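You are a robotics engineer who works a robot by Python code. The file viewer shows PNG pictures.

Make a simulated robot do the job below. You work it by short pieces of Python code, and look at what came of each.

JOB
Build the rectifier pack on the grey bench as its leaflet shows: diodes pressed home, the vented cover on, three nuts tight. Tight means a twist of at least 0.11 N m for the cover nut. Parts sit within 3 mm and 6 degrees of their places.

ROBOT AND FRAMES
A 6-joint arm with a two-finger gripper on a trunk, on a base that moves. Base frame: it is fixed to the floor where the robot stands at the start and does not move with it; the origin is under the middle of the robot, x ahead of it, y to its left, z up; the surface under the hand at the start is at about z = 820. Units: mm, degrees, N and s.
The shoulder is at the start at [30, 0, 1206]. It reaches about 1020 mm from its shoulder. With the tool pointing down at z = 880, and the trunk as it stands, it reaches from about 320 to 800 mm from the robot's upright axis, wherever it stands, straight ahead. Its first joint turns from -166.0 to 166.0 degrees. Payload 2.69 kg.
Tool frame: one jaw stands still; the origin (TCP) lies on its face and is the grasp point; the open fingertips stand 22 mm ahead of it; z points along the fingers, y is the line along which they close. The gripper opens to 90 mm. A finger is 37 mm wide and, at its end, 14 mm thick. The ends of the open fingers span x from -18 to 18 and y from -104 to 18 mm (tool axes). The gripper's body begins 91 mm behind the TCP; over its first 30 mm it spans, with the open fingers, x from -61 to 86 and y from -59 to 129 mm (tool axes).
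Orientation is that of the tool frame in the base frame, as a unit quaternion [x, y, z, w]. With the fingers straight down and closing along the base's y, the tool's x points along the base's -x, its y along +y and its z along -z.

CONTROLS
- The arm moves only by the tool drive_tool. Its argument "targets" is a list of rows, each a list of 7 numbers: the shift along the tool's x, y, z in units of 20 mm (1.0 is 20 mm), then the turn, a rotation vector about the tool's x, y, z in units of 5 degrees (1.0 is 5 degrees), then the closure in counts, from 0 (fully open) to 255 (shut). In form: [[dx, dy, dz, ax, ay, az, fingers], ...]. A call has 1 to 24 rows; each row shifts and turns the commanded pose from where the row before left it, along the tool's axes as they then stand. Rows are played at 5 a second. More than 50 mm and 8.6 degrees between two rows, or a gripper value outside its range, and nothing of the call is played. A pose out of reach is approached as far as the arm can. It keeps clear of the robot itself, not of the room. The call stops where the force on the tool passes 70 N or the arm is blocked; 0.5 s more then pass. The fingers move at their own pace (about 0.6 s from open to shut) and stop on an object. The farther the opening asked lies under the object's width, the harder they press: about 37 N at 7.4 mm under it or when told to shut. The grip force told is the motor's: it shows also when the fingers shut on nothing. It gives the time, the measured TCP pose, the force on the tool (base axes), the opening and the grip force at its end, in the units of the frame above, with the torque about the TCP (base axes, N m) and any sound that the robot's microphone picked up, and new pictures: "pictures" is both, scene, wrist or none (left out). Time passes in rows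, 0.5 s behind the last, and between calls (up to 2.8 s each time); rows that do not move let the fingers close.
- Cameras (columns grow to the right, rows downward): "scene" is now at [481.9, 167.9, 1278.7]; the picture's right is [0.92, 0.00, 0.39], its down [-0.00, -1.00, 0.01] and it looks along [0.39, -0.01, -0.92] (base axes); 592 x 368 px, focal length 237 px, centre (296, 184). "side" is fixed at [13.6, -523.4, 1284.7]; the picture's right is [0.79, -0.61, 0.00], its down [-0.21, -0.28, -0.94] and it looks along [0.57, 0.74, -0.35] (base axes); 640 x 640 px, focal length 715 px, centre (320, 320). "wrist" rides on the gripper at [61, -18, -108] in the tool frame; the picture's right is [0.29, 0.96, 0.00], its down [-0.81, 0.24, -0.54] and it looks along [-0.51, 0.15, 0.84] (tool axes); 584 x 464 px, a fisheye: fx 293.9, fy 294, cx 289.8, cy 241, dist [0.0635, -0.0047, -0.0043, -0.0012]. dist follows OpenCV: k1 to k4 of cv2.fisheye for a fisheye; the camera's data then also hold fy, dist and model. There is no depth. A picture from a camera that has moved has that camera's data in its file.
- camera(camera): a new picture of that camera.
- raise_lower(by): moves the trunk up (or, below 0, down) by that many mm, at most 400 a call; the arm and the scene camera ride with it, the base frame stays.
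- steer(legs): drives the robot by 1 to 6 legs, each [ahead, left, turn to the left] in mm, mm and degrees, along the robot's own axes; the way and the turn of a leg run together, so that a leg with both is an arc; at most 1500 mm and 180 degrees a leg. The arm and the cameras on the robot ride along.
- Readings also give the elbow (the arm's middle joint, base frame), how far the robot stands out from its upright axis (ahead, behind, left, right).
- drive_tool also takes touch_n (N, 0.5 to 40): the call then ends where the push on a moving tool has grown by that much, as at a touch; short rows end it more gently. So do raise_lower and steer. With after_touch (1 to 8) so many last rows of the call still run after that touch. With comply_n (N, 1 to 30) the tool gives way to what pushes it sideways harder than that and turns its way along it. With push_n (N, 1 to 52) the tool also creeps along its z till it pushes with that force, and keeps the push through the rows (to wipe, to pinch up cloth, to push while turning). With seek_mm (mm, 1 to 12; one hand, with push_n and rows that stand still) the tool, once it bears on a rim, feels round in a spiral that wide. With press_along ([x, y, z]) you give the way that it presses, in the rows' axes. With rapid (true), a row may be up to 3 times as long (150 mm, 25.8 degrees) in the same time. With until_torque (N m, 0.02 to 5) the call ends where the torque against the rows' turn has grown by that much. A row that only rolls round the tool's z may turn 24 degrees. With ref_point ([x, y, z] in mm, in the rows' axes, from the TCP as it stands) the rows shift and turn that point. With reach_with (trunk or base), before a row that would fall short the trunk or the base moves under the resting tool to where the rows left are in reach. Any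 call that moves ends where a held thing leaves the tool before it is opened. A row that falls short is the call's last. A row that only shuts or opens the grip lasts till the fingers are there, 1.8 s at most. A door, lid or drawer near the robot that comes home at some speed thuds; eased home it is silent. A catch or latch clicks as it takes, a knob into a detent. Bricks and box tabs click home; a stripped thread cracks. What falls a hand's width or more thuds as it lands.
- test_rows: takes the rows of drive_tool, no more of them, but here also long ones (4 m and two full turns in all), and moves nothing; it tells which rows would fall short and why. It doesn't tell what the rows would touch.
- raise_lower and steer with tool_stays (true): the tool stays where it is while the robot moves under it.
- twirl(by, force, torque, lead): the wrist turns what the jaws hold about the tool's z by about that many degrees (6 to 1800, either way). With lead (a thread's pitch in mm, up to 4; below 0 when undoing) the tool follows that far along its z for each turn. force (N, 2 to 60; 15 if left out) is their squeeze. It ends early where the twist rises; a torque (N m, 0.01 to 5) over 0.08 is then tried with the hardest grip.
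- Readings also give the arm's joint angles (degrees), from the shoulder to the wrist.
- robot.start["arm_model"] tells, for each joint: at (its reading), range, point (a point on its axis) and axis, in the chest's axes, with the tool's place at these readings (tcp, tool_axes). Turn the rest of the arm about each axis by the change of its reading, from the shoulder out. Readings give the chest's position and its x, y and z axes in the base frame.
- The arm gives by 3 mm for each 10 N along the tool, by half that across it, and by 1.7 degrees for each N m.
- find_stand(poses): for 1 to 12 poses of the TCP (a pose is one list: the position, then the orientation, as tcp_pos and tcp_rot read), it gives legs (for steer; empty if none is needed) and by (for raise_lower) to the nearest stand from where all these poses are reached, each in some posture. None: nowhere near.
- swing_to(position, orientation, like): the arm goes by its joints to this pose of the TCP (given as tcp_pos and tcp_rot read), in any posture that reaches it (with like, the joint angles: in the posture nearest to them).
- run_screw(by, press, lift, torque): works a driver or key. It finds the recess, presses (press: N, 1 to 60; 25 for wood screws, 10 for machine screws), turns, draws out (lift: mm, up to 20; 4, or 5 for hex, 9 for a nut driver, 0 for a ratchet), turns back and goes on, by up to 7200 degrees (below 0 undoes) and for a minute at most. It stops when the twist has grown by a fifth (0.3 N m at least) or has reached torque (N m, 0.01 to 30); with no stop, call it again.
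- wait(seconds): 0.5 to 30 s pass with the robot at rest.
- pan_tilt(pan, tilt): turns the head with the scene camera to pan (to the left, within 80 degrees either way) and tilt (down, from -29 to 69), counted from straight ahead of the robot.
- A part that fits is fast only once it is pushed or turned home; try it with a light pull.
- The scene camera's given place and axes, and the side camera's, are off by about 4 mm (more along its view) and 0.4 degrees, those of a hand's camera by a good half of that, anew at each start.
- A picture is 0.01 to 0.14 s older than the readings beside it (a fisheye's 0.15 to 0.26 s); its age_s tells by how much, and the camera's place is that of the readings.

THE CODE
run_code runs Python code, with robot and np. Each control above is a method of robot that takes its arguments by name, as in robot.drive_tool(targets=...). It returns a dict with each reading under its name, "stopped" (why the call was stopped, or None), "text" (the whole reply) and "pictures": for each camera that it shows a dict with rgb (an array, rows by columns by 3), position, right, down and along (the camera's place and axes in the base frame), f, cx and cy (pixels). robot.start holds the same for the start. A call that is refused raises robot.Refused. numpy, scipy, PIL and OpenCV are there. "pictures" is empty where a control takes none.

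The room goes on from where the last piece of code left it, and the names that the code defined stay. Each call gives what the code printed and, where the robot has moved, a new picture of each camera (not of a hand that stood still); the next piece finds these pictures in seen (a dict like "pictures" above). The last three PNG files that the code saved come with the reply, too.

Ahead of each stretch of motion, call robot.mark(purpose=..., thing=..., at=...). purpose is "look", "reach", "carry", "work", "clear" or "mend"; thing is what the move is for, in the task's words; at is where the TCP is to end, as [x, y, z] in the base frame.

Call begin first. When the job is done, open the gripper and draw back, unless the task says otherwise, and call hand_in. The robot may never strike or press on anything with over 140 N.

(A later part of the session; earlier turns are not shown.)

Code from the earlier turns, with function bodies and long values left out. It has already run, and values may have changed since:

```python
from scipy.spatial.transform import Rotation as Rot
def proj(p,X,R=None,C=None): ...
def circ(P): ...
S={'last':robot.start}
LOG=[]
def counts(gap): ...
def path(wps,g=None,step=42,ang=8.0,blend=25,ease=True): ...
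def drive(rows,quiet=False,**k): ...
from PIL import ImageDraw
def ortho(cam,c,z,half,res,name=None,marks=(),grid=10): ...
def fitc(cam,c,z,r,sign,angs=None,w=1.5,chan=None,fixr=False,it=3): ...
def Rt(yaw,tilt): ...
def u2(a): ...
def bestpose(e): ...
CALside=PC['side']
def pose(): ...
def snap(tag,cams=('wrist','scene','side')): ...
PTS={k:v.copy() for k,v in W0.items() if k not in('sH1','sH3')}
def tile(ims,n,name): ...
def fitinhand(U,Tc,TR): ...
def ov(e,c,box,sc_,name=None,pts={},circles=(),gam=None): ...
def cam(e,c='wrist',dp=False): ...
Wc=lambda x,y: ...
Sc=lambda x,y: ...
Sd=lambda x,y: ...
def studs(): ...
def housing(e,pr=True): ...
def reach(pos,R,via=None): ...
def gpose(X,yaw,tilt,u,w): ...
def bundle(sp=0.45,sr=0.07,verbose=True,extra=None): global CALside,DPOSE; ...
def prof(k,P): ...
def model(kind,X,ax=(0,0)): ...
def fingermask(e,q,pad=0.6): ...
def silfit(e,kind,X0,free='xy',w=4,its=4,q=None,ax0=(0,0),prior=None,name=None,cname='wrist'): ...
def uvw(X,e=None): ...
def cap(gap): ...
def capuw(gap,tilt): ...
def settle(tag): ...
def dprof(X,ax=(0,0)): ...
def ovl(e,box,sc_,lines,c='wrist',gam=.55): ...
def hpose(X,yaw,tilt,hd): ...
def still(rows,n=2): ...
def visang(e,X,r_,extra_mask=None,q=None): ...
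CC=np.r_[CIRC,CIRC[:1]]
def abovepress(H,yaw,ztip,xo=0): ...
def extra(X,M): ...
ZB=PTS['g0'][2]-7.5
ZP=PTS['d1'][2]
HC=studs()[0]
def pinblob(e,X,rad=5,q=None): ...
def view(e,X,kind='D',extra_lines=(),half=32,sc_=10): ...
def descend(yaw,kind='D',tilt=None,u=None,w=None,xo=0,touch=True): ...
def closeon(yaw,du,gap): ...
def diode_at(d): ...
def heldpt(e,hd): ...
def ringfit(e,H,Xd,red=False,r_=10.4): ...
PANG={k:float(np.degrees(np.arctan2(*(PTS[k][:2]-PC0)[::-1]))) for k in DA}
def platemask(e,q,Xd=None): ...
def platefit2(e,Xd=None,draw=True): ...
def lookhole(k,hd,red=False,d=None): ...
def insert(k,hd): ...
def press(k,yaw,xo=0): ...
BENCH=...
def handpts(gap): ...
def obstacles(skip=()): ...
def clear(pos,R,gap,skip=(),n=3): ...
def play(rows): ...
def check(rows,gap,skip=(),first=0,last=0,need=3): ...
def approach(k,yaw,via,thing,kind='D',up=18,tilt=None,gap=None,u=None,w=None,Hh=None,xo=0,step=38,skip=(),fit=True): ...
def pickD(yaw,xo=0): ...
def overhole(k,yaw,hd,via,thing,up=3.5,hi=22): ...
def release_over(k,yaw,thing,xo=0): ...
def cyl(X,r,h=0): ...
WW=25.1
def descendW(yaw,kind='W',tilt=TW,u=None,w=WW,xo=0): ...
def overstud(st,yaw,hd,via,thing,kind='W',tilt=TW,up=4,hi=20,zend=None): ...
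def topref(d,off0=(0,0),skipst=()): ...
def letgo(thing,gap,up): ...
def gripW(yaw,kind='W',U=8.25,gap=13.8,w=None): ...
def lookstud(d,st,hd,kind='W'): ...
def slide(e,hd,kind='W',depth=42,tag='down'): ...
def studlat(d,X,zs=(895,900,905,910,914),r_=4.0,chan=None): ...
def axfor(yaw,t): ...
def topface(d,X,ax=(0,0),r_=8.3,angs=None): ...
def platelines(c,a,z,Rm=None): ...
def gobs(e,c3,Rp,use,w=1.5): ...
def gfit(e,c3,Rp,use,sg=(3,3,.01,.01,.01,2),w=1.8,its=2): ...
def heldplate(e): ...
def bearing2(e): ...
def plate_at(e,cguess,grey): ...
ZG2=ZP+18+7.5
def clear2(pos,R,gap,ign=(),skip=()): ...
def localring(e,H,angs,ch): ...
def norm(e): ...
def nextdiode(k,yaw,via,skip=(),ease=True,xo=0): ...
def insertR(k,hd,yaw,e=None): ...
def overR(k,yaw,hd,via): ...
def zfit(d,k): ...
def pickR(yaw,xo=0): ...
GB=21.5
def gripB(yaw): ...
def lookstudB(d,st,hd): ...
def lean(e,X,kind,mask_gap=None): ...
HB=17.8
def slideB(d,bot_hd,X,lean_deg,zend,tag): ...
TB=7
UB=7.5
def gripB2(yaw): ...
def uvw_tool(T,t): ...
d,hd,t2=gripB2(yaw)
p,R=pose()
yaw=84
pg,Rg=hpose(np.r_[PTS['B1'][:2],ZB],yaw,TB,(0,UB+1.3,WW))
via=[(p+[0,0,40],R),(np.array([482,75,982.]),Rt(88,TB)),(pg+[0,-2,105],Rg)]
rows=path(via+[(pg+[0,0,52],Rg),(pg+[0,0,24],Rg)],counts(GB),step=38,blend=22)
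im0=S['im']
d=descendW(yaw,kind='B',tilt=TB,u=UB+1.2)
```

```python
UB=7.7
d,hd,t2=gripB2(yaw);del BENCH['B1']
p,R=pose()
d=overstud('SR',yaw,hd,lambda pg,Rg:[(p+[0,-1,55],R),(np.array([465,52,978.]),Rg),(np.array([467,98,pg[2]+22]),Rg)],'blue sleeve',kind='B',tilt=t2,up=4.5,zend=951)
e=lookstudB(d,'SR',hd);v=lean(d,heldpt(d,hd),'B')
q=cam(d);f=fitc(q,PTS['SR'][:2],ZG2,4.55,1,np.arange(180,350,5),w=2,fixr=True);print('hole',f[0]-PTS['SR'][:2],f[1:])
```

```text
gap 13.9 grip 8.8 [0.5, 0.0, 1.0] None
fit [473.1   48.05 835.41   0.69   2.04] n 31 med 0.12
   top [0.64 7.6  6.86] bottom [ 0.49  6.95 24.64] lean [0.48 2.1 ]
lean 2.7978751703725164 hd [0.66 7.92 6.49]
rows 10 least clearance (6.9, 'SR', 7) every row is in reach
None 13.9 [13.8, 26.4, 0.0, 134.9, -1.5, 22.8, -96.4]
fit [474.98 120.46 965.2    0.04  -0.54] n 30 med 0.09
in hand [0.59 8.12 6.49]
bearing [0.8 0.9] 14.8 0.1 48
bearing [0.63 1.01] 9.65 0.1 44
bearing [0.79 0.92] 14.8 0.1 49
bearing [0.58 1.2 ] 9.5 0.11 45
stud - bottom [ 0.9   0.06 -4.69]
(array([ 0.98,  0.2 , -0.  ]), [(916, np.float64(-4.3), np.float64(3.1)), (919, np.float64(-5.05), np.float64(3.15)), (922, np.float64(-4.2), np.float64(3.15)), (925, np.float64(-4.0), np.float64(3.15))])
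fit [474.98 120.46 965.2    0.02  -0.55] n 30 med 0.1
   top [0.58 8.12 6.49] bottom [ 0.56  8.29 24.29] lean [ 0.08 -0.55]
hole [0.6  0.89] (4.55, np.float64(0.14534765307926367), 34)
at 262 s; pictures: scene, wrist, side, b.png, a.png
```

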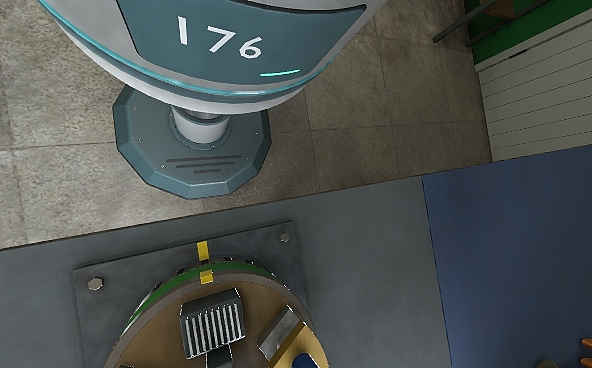

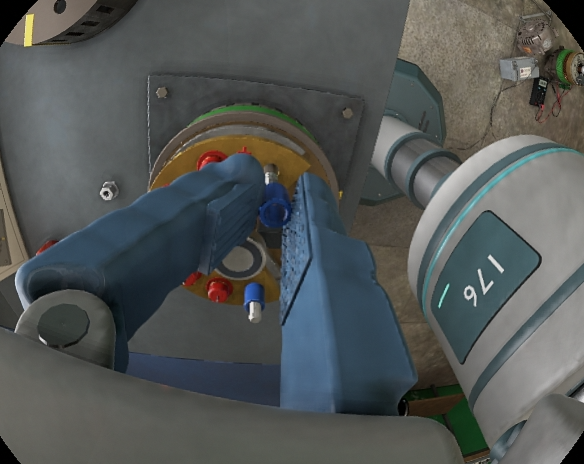

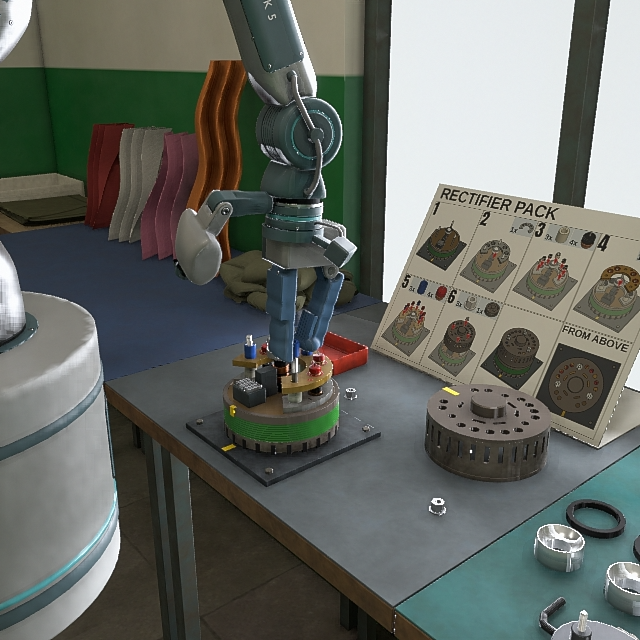

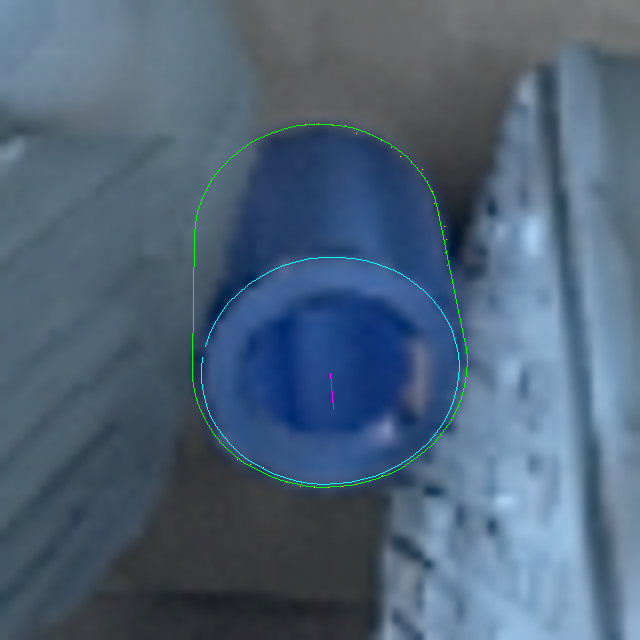

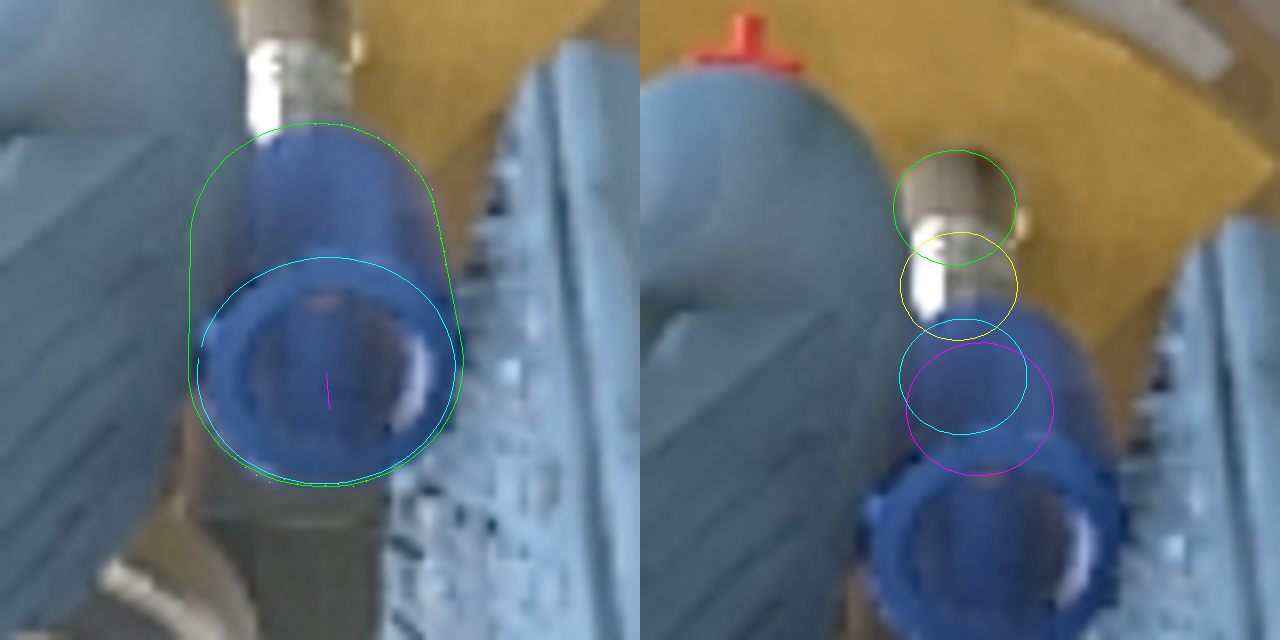

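```python
r,d=slideB(d,(0.57,8.12,24.29),PTS['SR']+[0.5,0.9,0],0,ZG2+14,'downBSR')
```

```text
shift [ 0.8  -0.1  -4.69]
None [0.1, 0.6, 1.0] 13.9 foot at [475.06 119.95 925.75]
at 265 s; pictures: scene, wrist, side, a.png
```

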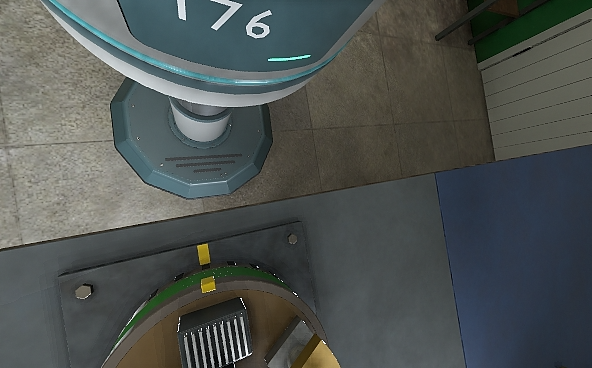

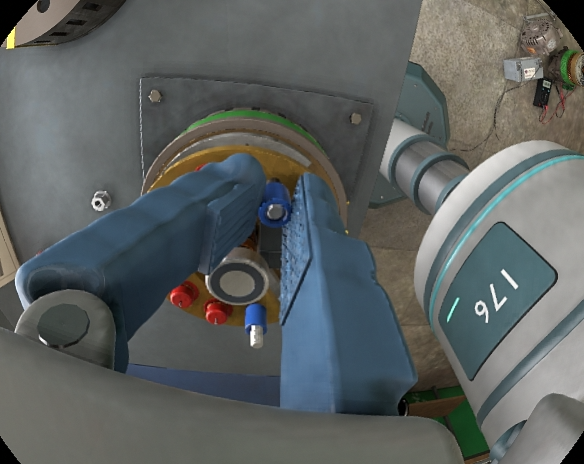

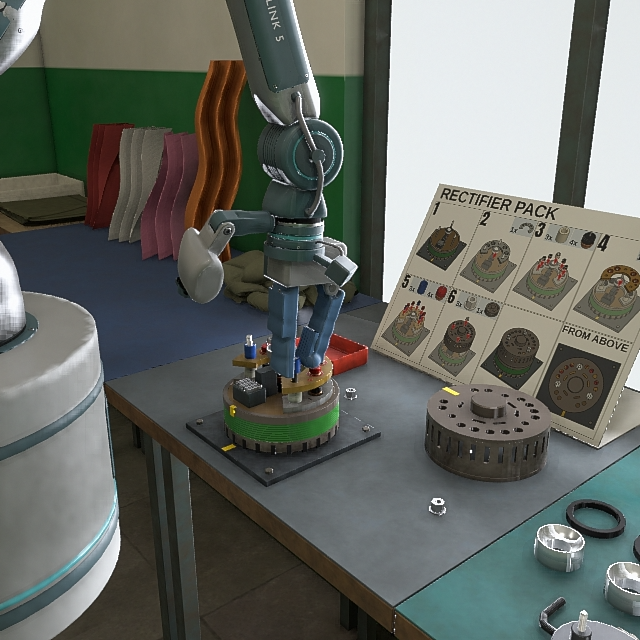

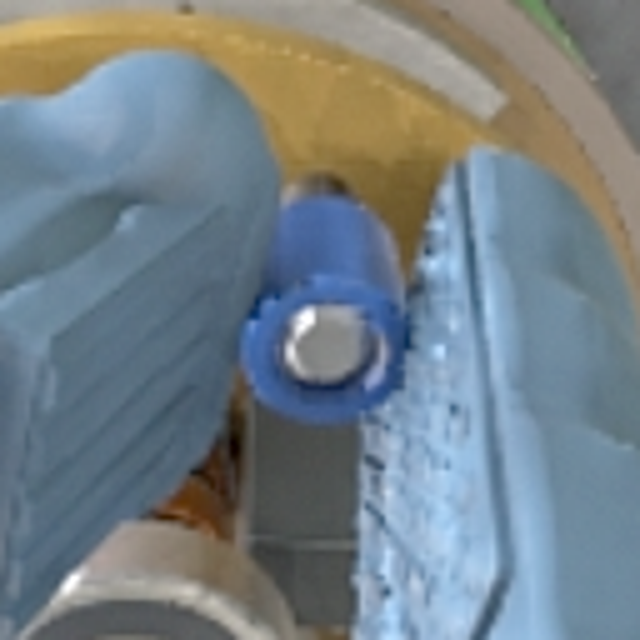

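```python
letgo('blue sleeve',GB,30);S['more']['slSR']=(PTS['SR'][:2],7.5,ZG2,ZG2+HB)
d=snap('letBSR')
CV=np.array([665.5,-24.3]);ZC=874.
cand=[]
for j,e_ in enumerate(LOG):
    for cn in('wrist','scene'):
        q=cam(e_,cn);U=proj(q,np.r_[CV,ZC]+60*CC);H_,W_=q['rgb'].shape[:2];dv=(np.r_[CV,ZC]-q['position'])
        fr=((U[:,0]>0)&(U[:,0]<W_)&(U[:,1]>0)&(U[:,1]<H_*(0.87 if cn=='wrist' else 1))).mean()
        if fr>0.7 and dv@q['along']>0:cand.append((j,e_['tag'],cn,round(fr,2),round(np.linalg.norm(dv)),round(np.degrees(np.arccos(-dv[2]/np.linalg.norm(dv))))))
print(cand)
```

```text
opened 21.0 []
[(0, 'start', 'wrist', np.float64(1.0), 520, 33), (0, 'start', 'scene', np.float64(1.0), 486, 34), (1, 'afterSteer', 'wrist', np.float64(1.0), 544, 37), (23, 'overPress', 'wrist', np.float64(0.79), 282, 53), (24, 'press1', 'wrist', np.float64(0.72), 274, 54), (78, 'overPressd1', 'wrist', np.float64(1.0), 300, 50), (79, 'press5', 'wrist', np.float64(1.0), 297, 50), (80, 'pressedRd1', 'wrist', np.float64(1.0), 291, 51), (97, 'preR3', 'wrist', np.float64(1.0), 179, 62), (98, 'at', 'wrist', np.float64(0.89), 174, 68), (99, 'grip', 'wrist', np.float64(0.89), 174, 67)]
at 266 s; pictures: scene, wrist, side
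```

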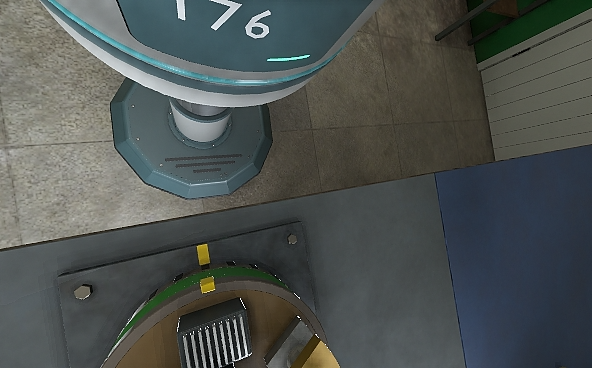

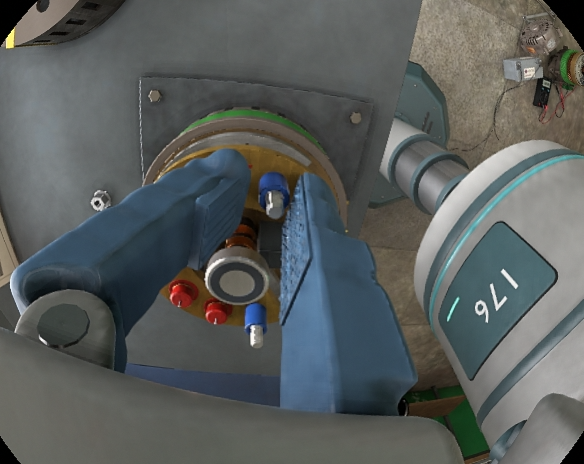

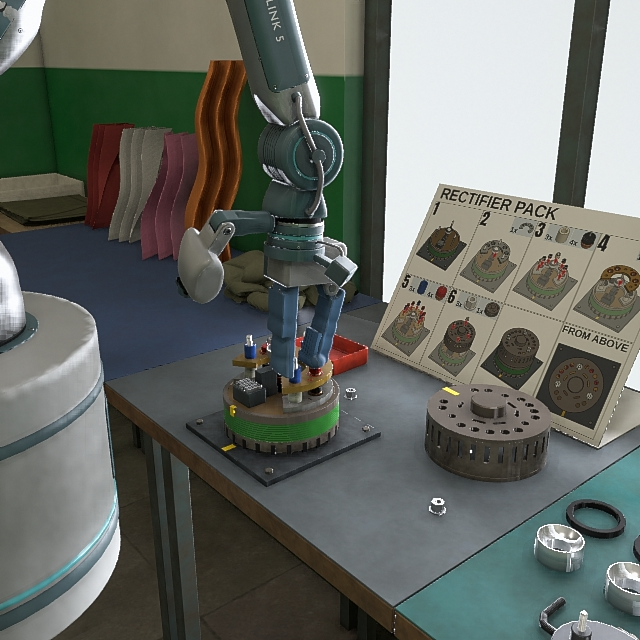

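```python
iW2=[j for j,e_ in enumerate(LOG) if e_['tag']=='preW2'][0];iB2=[j for j,e_ in enumerate(LOG) if e_['tag']=='preB2'][0]
mk=[(CV[0],CV[1],r_,'lime') for r_ in(19,50,72)]
tile([ortho(q_,CV,ZC,80,0.25,None,mk) for q_ in(cam(d,'side'),cam(LOG[78]),cam(LOG[97]),cam(LOG[97],'scene'),cam(LOG[iW2]),cam(LOG[iB2]))],3,'a.png')
ovl(d,(415,370,565,490),8,[cyl(np.r_[CV,ZC],72),cyl(np.r_[CV,ZB],72),cyl(np.r_[CV,885],19),cyl(np.r_[CV,ZC],19)],c='side',gam=.7).save('b.png')
ov(d,'side',(420,300,640,460),6,'c.png',gam=.8)
```

```text
at 266 s; pictures: a.png, b.png, c.png
```

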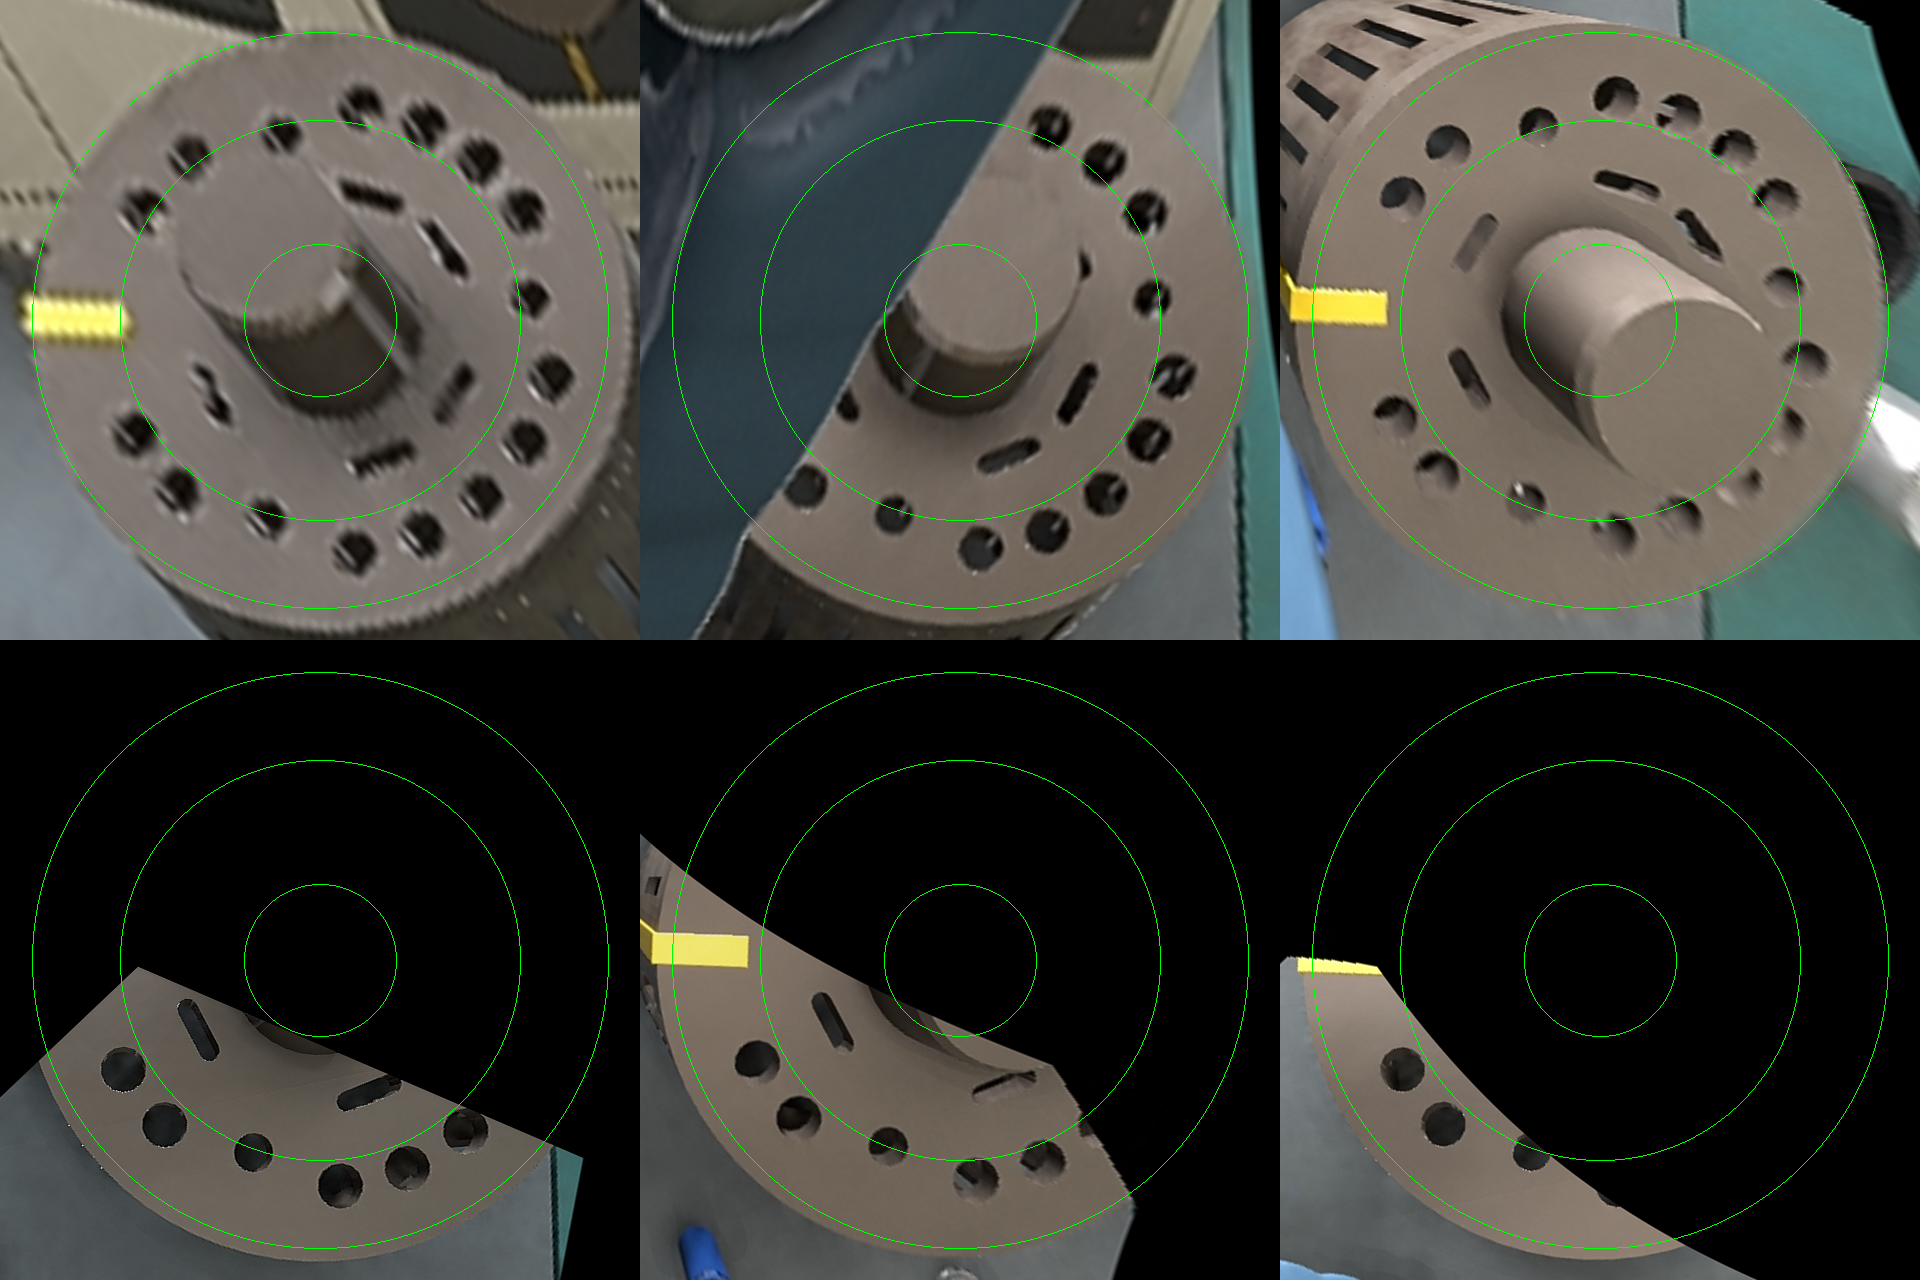

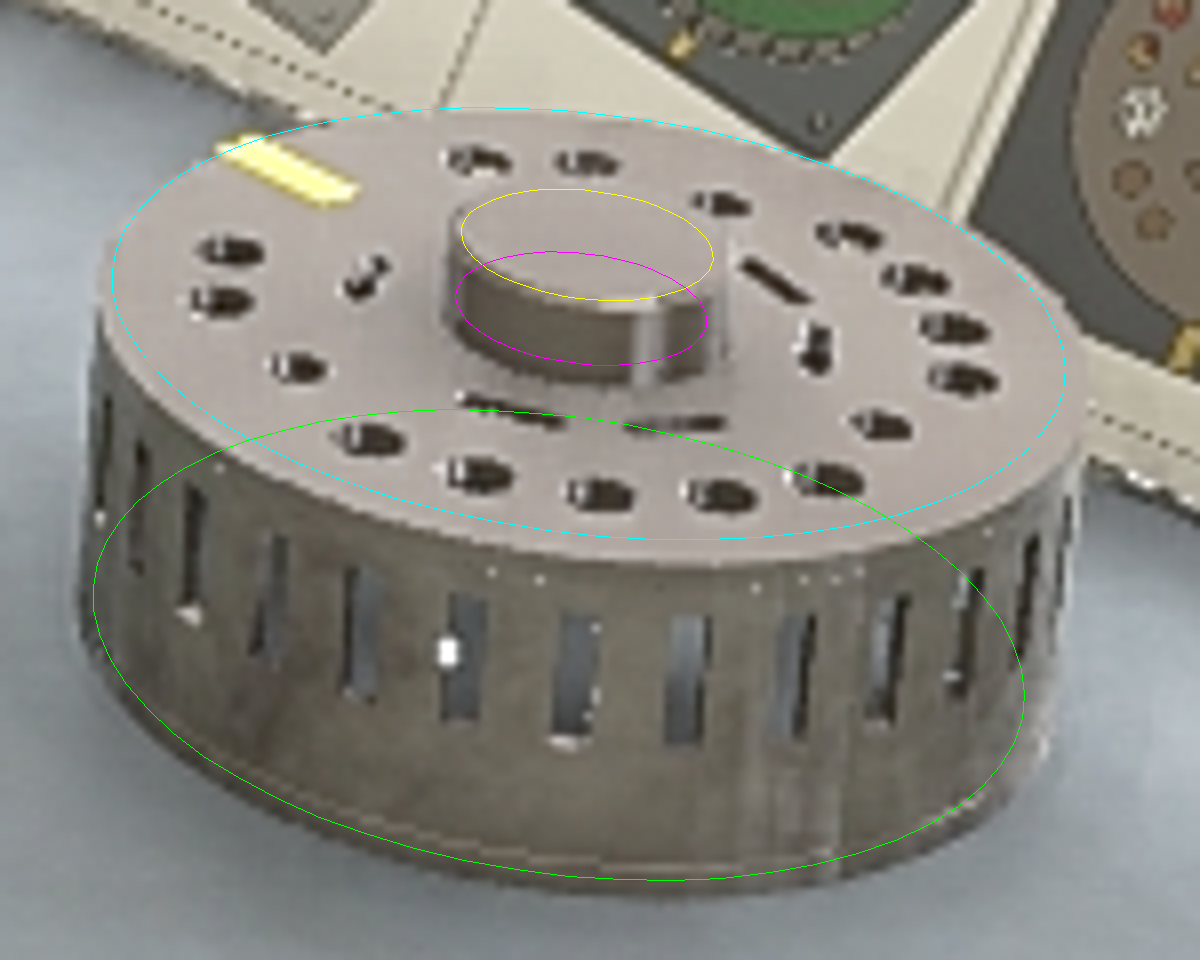

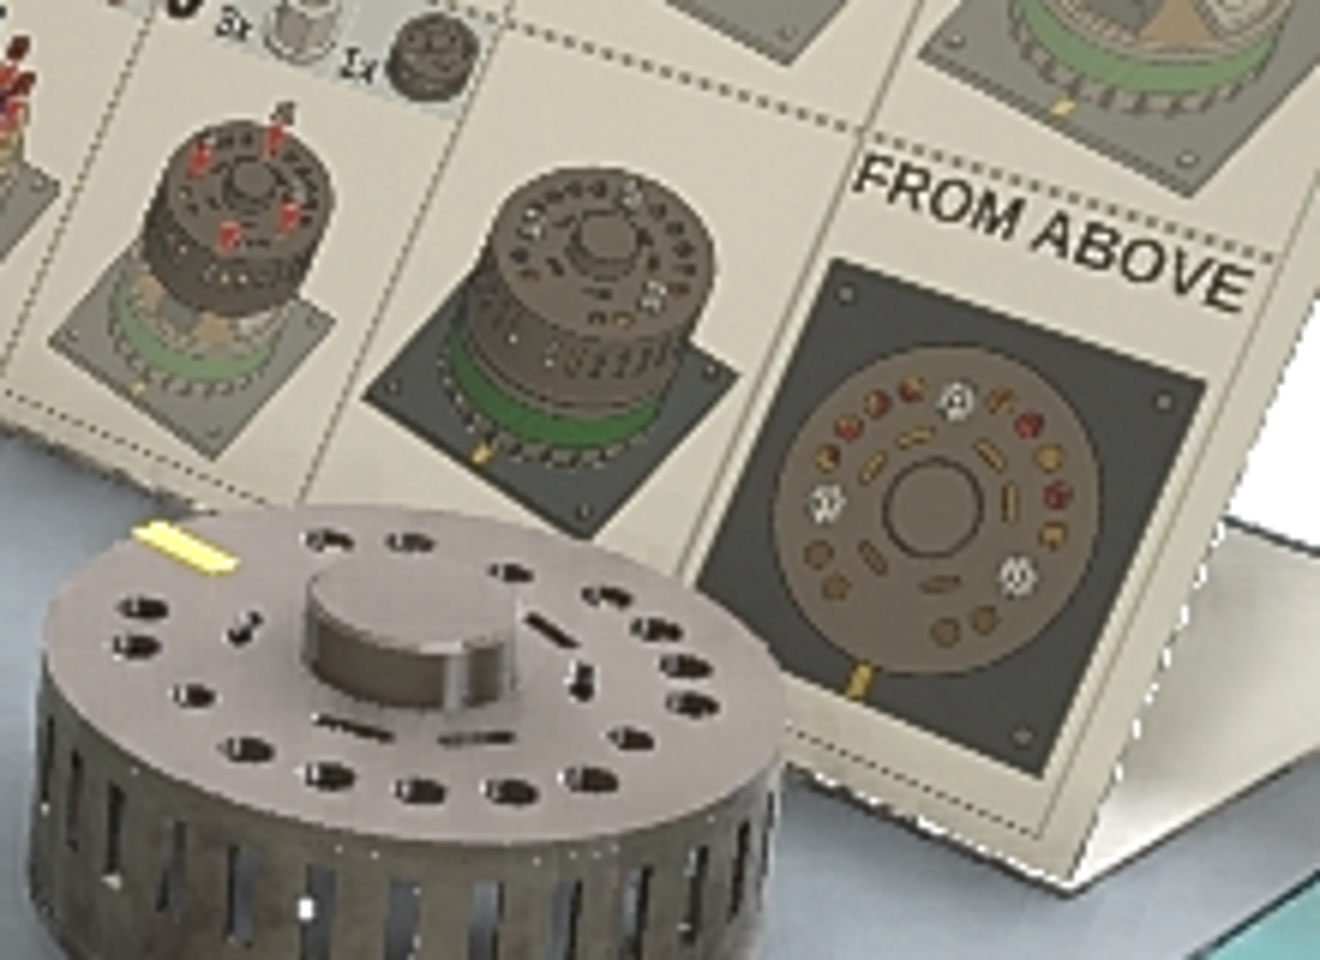

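```python
ZC=872.2;TC=7.5;GCv=50
p,R=pose();yaw=65
pg,Rg=hpose(np.r_[CV,ZC],yaw,TC,(0,23,25.2))
rows=still(path([(p+[0,0,38],R),(np.array([610,15,985.]),Rg),(pg+[0,0,55],Rg),(pg+[0,0,22],Rg)],lambda t:counts(GB+(GCv-GB)*np.clip((t-.2)/.3,0,1)),step=38,blend=24))
print([clear(*x,GCv if j>2 else GB,[],1)[0] for j,x in enumerate(play(rows))],[round(r_[6]) for r_ in rows])
tx=robot.test_rows(targets=rows)['text'];assert tx.startswith('every'),tx
robot.mark(purpose='reach',thing='vented cover',at=[float(x) for x in pg])
r=drive(rows,quiet=True);print(r['stopped'],r['finger_gap']);d=snap('preCover')
mk=[(CV[0],CV[1],r_,'lime') for r_ in(21,50,74.5)]
tile([ortho(cam(d,cn),CV,ZC,80,0.2,None,mk) for cn in('wrist','scene')],2,'a.png');ov(d,'side',(215,310,365,450),6,'b.png',gam=.8)
```

```text
[(6.7, 'SR'), (19.9, 'SR'), (26.9, 'SR'), (49.4, 'd1'), (69.8, 'gp6'), (74.6, 'knob'), (66.4, 'knob'), (48.5, 'knob'), (22.9, 'knob'), (10.3, 'knob'), (10.3, 'knob'), (10.3, 'knob')] [194, 194, 170, 140, 113, 113, 113, 113, 113, 113, 113, 113]
None 50.2
at 269 s; pictures: scene, wrist, side, a.png, b.png
```

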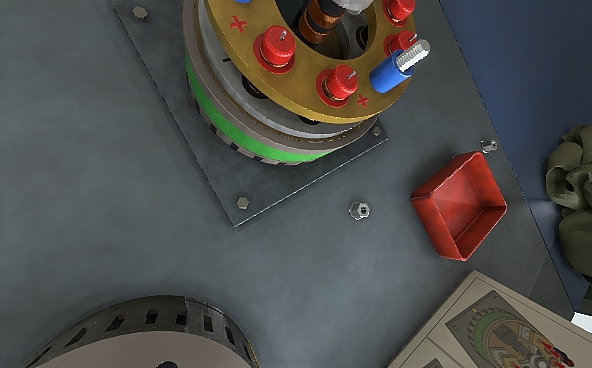

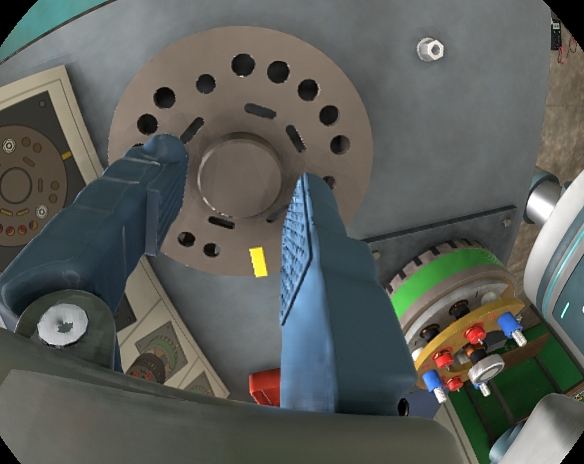

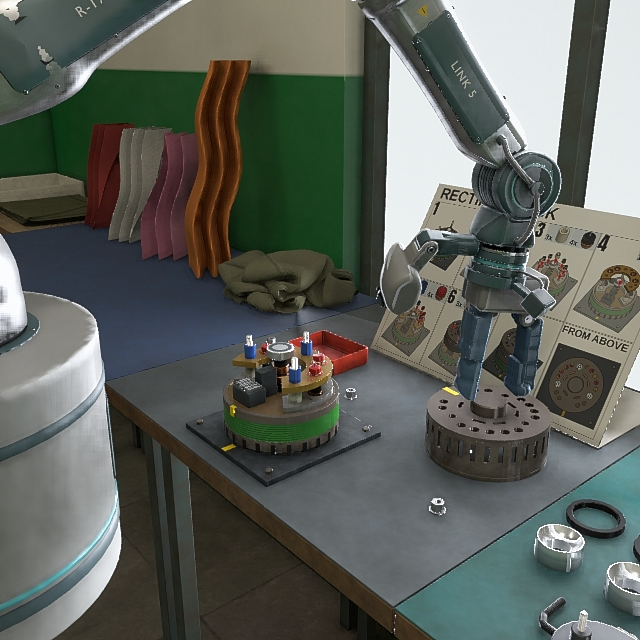

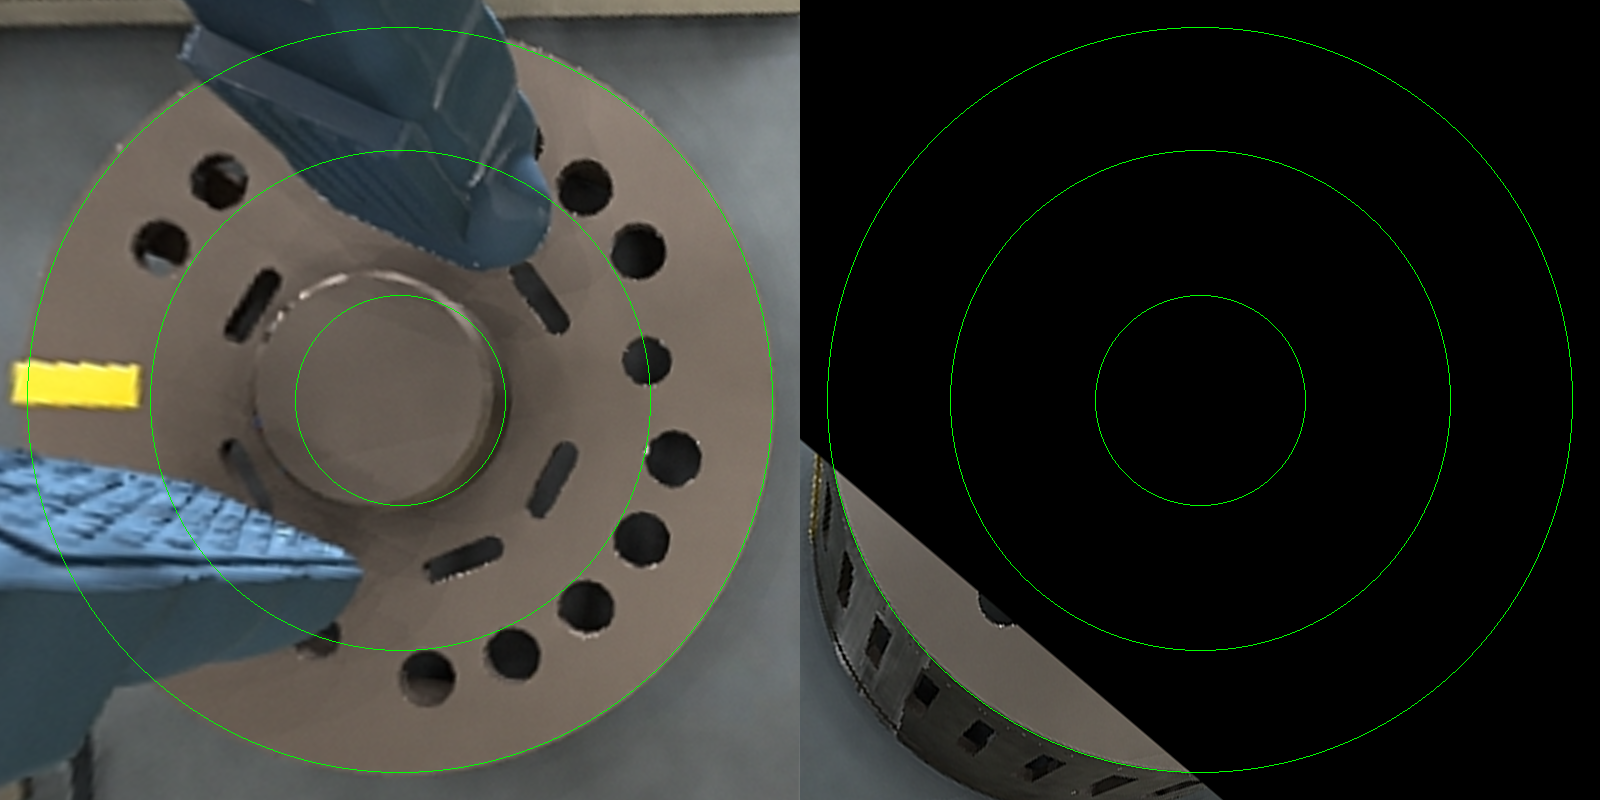

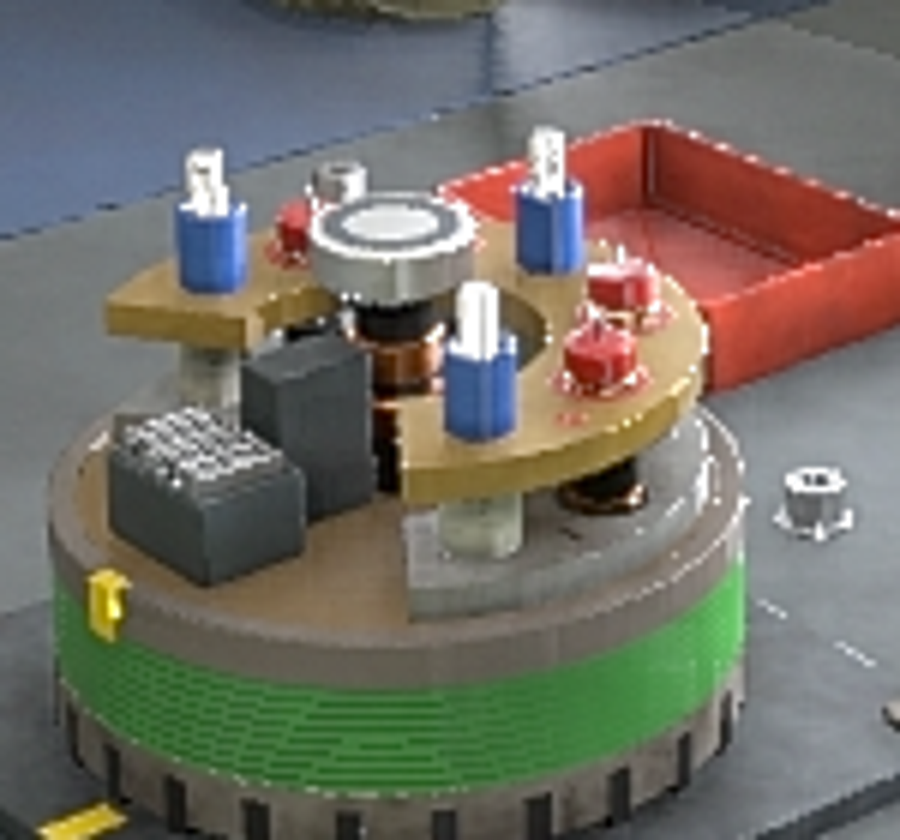

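```python
eK=[e_ for e_ in LOG if e_['tag']=='preW2'][0]
ims=[]
for e_,zp in((eK,ZP),(d,ZG2)):
    L=[]
    for k in('d1','d2'):
        H=np.r_[HC+[-0.4,-0.4],zp]+50*u2(PANG[k]);L+=[cyl(H,10.4),cyl(H,6.8,-8.6)]
    u=proj(CALside,np.r_[HC+45*u2(-46)[:2],zp+5])[0].astype(int)
    ims.append(ovl(e_ if zp>900 else [x for x in LOG if x['tag']=='preW3'][0],(u[0]-20,u[1]-20,u[0]+20,u[1]+20),16,L,c='side',gam=.7))
L=[]
for k in PANG:
    H=np.r_[HC+[-0.4,-0.4],ZG2]+50*u2(PANG[k]);L+=[cyl(H,10.4),cyl(H,6.8,-8.6)]
ims.append(ovl(d,(245,15,325,95),8,L,c='scene',gam=.8));ims.append(ovl(d,(310,40,390,120),8,L,c='scene',gam=.8))
tile(ims,2,'a.png')
q=cam(d);HP={}
def o2w(u,v):return np.array([CV[0]+80-v*0.2,CV[1]+80-u*0.2])
for k,(u,v,r_) in dict(v1=(160,246,5.5),v2=(218,181,5.5),v6=(585,187,5.5),v7=(638,251,5.5),F=(646,361,4.8),v8=(674,458,5.5),v9=(641,540,5.5),v10=(585,607,5.5),v11=(513,653,5.5),v12=(427,679,5.5)).items():
    f=fitc(q,o2w(u,v),ZC,r_,1,np.arange(0,360,8),w=1.2);HP[k]=f[0];print(k,f[0],round(f[1],2),round(f[2],2))
cc,rr=circ([HP[k] for k in HP if k!='F']);print(cc,rr,np.linalg.norm(HP['F']-cc),{k:round(float(np.degrees(np.arctan2(*(HP[k]-cc)[::-1]))),1) for k in HP})
print('rim',fitc(q,cc,ZC,74.5,0,np.r_[np.arange(45,110,3),np.arange(160,320,3)],w=2,chan=[1,0,-1]))
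print('knob',fitc(q,cc,884,21,-1,np.arange(0,140,4),w=2),fitc(q,cc,ZC,21.5,1,np.arange(200,300,4),w=2))
```

```text
v1 [695.81  23.42] 5.54 0.11
v2 [709.16  11.76] 5.6 0.11
v6 [707.92 -61.21] 5.64 0.06
v7 [695.26 -71.89] 5.64 0.08
F [673.33 -73.69] 4.85 0.06
v8 [653.79 -79.01] 5.59 0.09
v9 [637.58 -72.68] 5.55 0.05
v10 [624.12 -61.58] 5.4 0.15
v11 [614.7  -47.29] 5.06 0.11
v12 [609.73 -29.74] 5.69 0.05
[665.78 -24.03] 56.20476092659117 50.22798643724563 {'v1': 57.7, 'v2': 39.5, 'v6': -41.4, 'v7': -58.4, 'F': -81.4, 'v8': -102.3, 'v9': -120.1, 'v10': -138.0, 'v11': -155.5, 'v12': -174.2}
rim (array([665.64, -24.  ]), np.float64(75.24644852140133), np.float64(0.09729456525847979), 76)
knob (array([666.44, -23.82]), np.float64(21.813522925113364), np.float64(0.10166393309517119), 35) (array([666.13, -23.23]), np.float64(23.415626693321425), np.float64(0.06644071722442035), 25)
at 269 s; pictures: a.png
```

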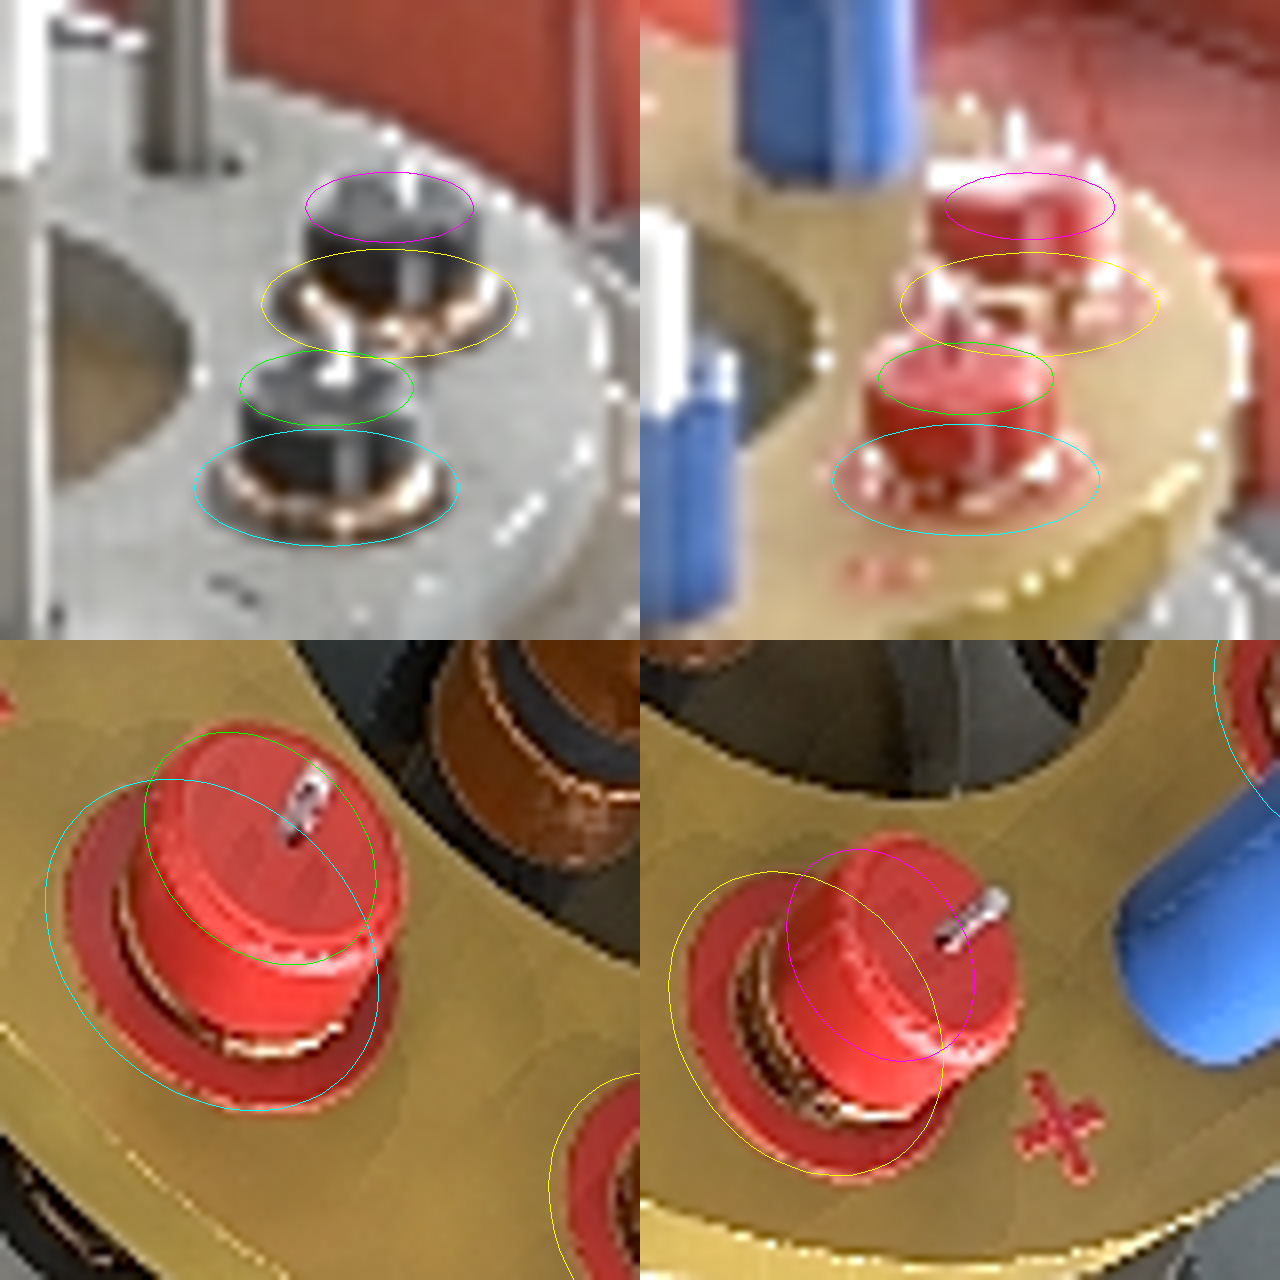

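```python
def dcrop(e_,cn,k,zp,half=None,sz=400):
    q=cam(e_,cn);H=np.r_[HC,zp]+50*u2(PANG[k]);u=proj(q,H+[0,0,4])[0];dist=np.linalg.norm(H-q['position']);h=int(max(10,17*q['f']/dist*1.15));u=u.astype(int)
    dv=H-q['position'];I=ov(e_,cn,(u[0]-h,u[1]-h,u[0]+h,u[1]+h),sz/(2*h),gam=.75).resize((sz,sz));ImageDraw.Draw(I).text((4,4),f"{k} {e_['tag']} {cn} {np.degrees(np.arccos(-dv[2]/dist)):.0f}",fill='yellow');return I
def bestviews(k,zp,lo,hi,n=3):
    H=np.r_[HC,zp+4]+50*u2(PANG[k]);out=[]
    for j in range(lo,hi):
        for cn in('wrist','scene'):
            q=cam(LOG[j],cn);u=proj(q,H)[0];dv=H-q['position'];dist=np.linalg.norm(dv);H_,W_=q['rgb'].shape[:2]
            if dv@q['along']>0 and 15<u[0]<W_-15 and 15<u[1]<H_-15 and not(cn=='wrist' and (u[1]>400 or (200<u[0]<420 and u[1]>170) or (u[0]<260 and 150<u[1]<400))):out.append((np.hypot(*dv[:2])/dist/dist*q['f'],j,cn))
    return sorted(out)[::-1][:n]
i5=[j for j,e_ in enumerate(LOG) if e_['tag']=='pressedd5'];iG=[j for j,e_ in enumerate(LOG) if e_['tag']=='goldOverStuds'][0];print(i5,iG,len(LOG))
ims=[]
for k in PANG:
    for s_,j,cn in bestviews(k,ZG2,i5[1]+1,len(LOG),3):ims.append(dcrop(LOG[j],cn,k,ZG2))
tile(ims,3,'a.png');ims=[]
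for k in PANG:
    for s_,j,cn in bestviews(k,ZP,i5[0]+2,iG,3):ims.append(dcrop(LOG[j],cn,k,ZP))
tile(ims,3,'b.png')
```

```text
[46, 103] 70 122
at 269 s; pictures: a.png, b.png
```

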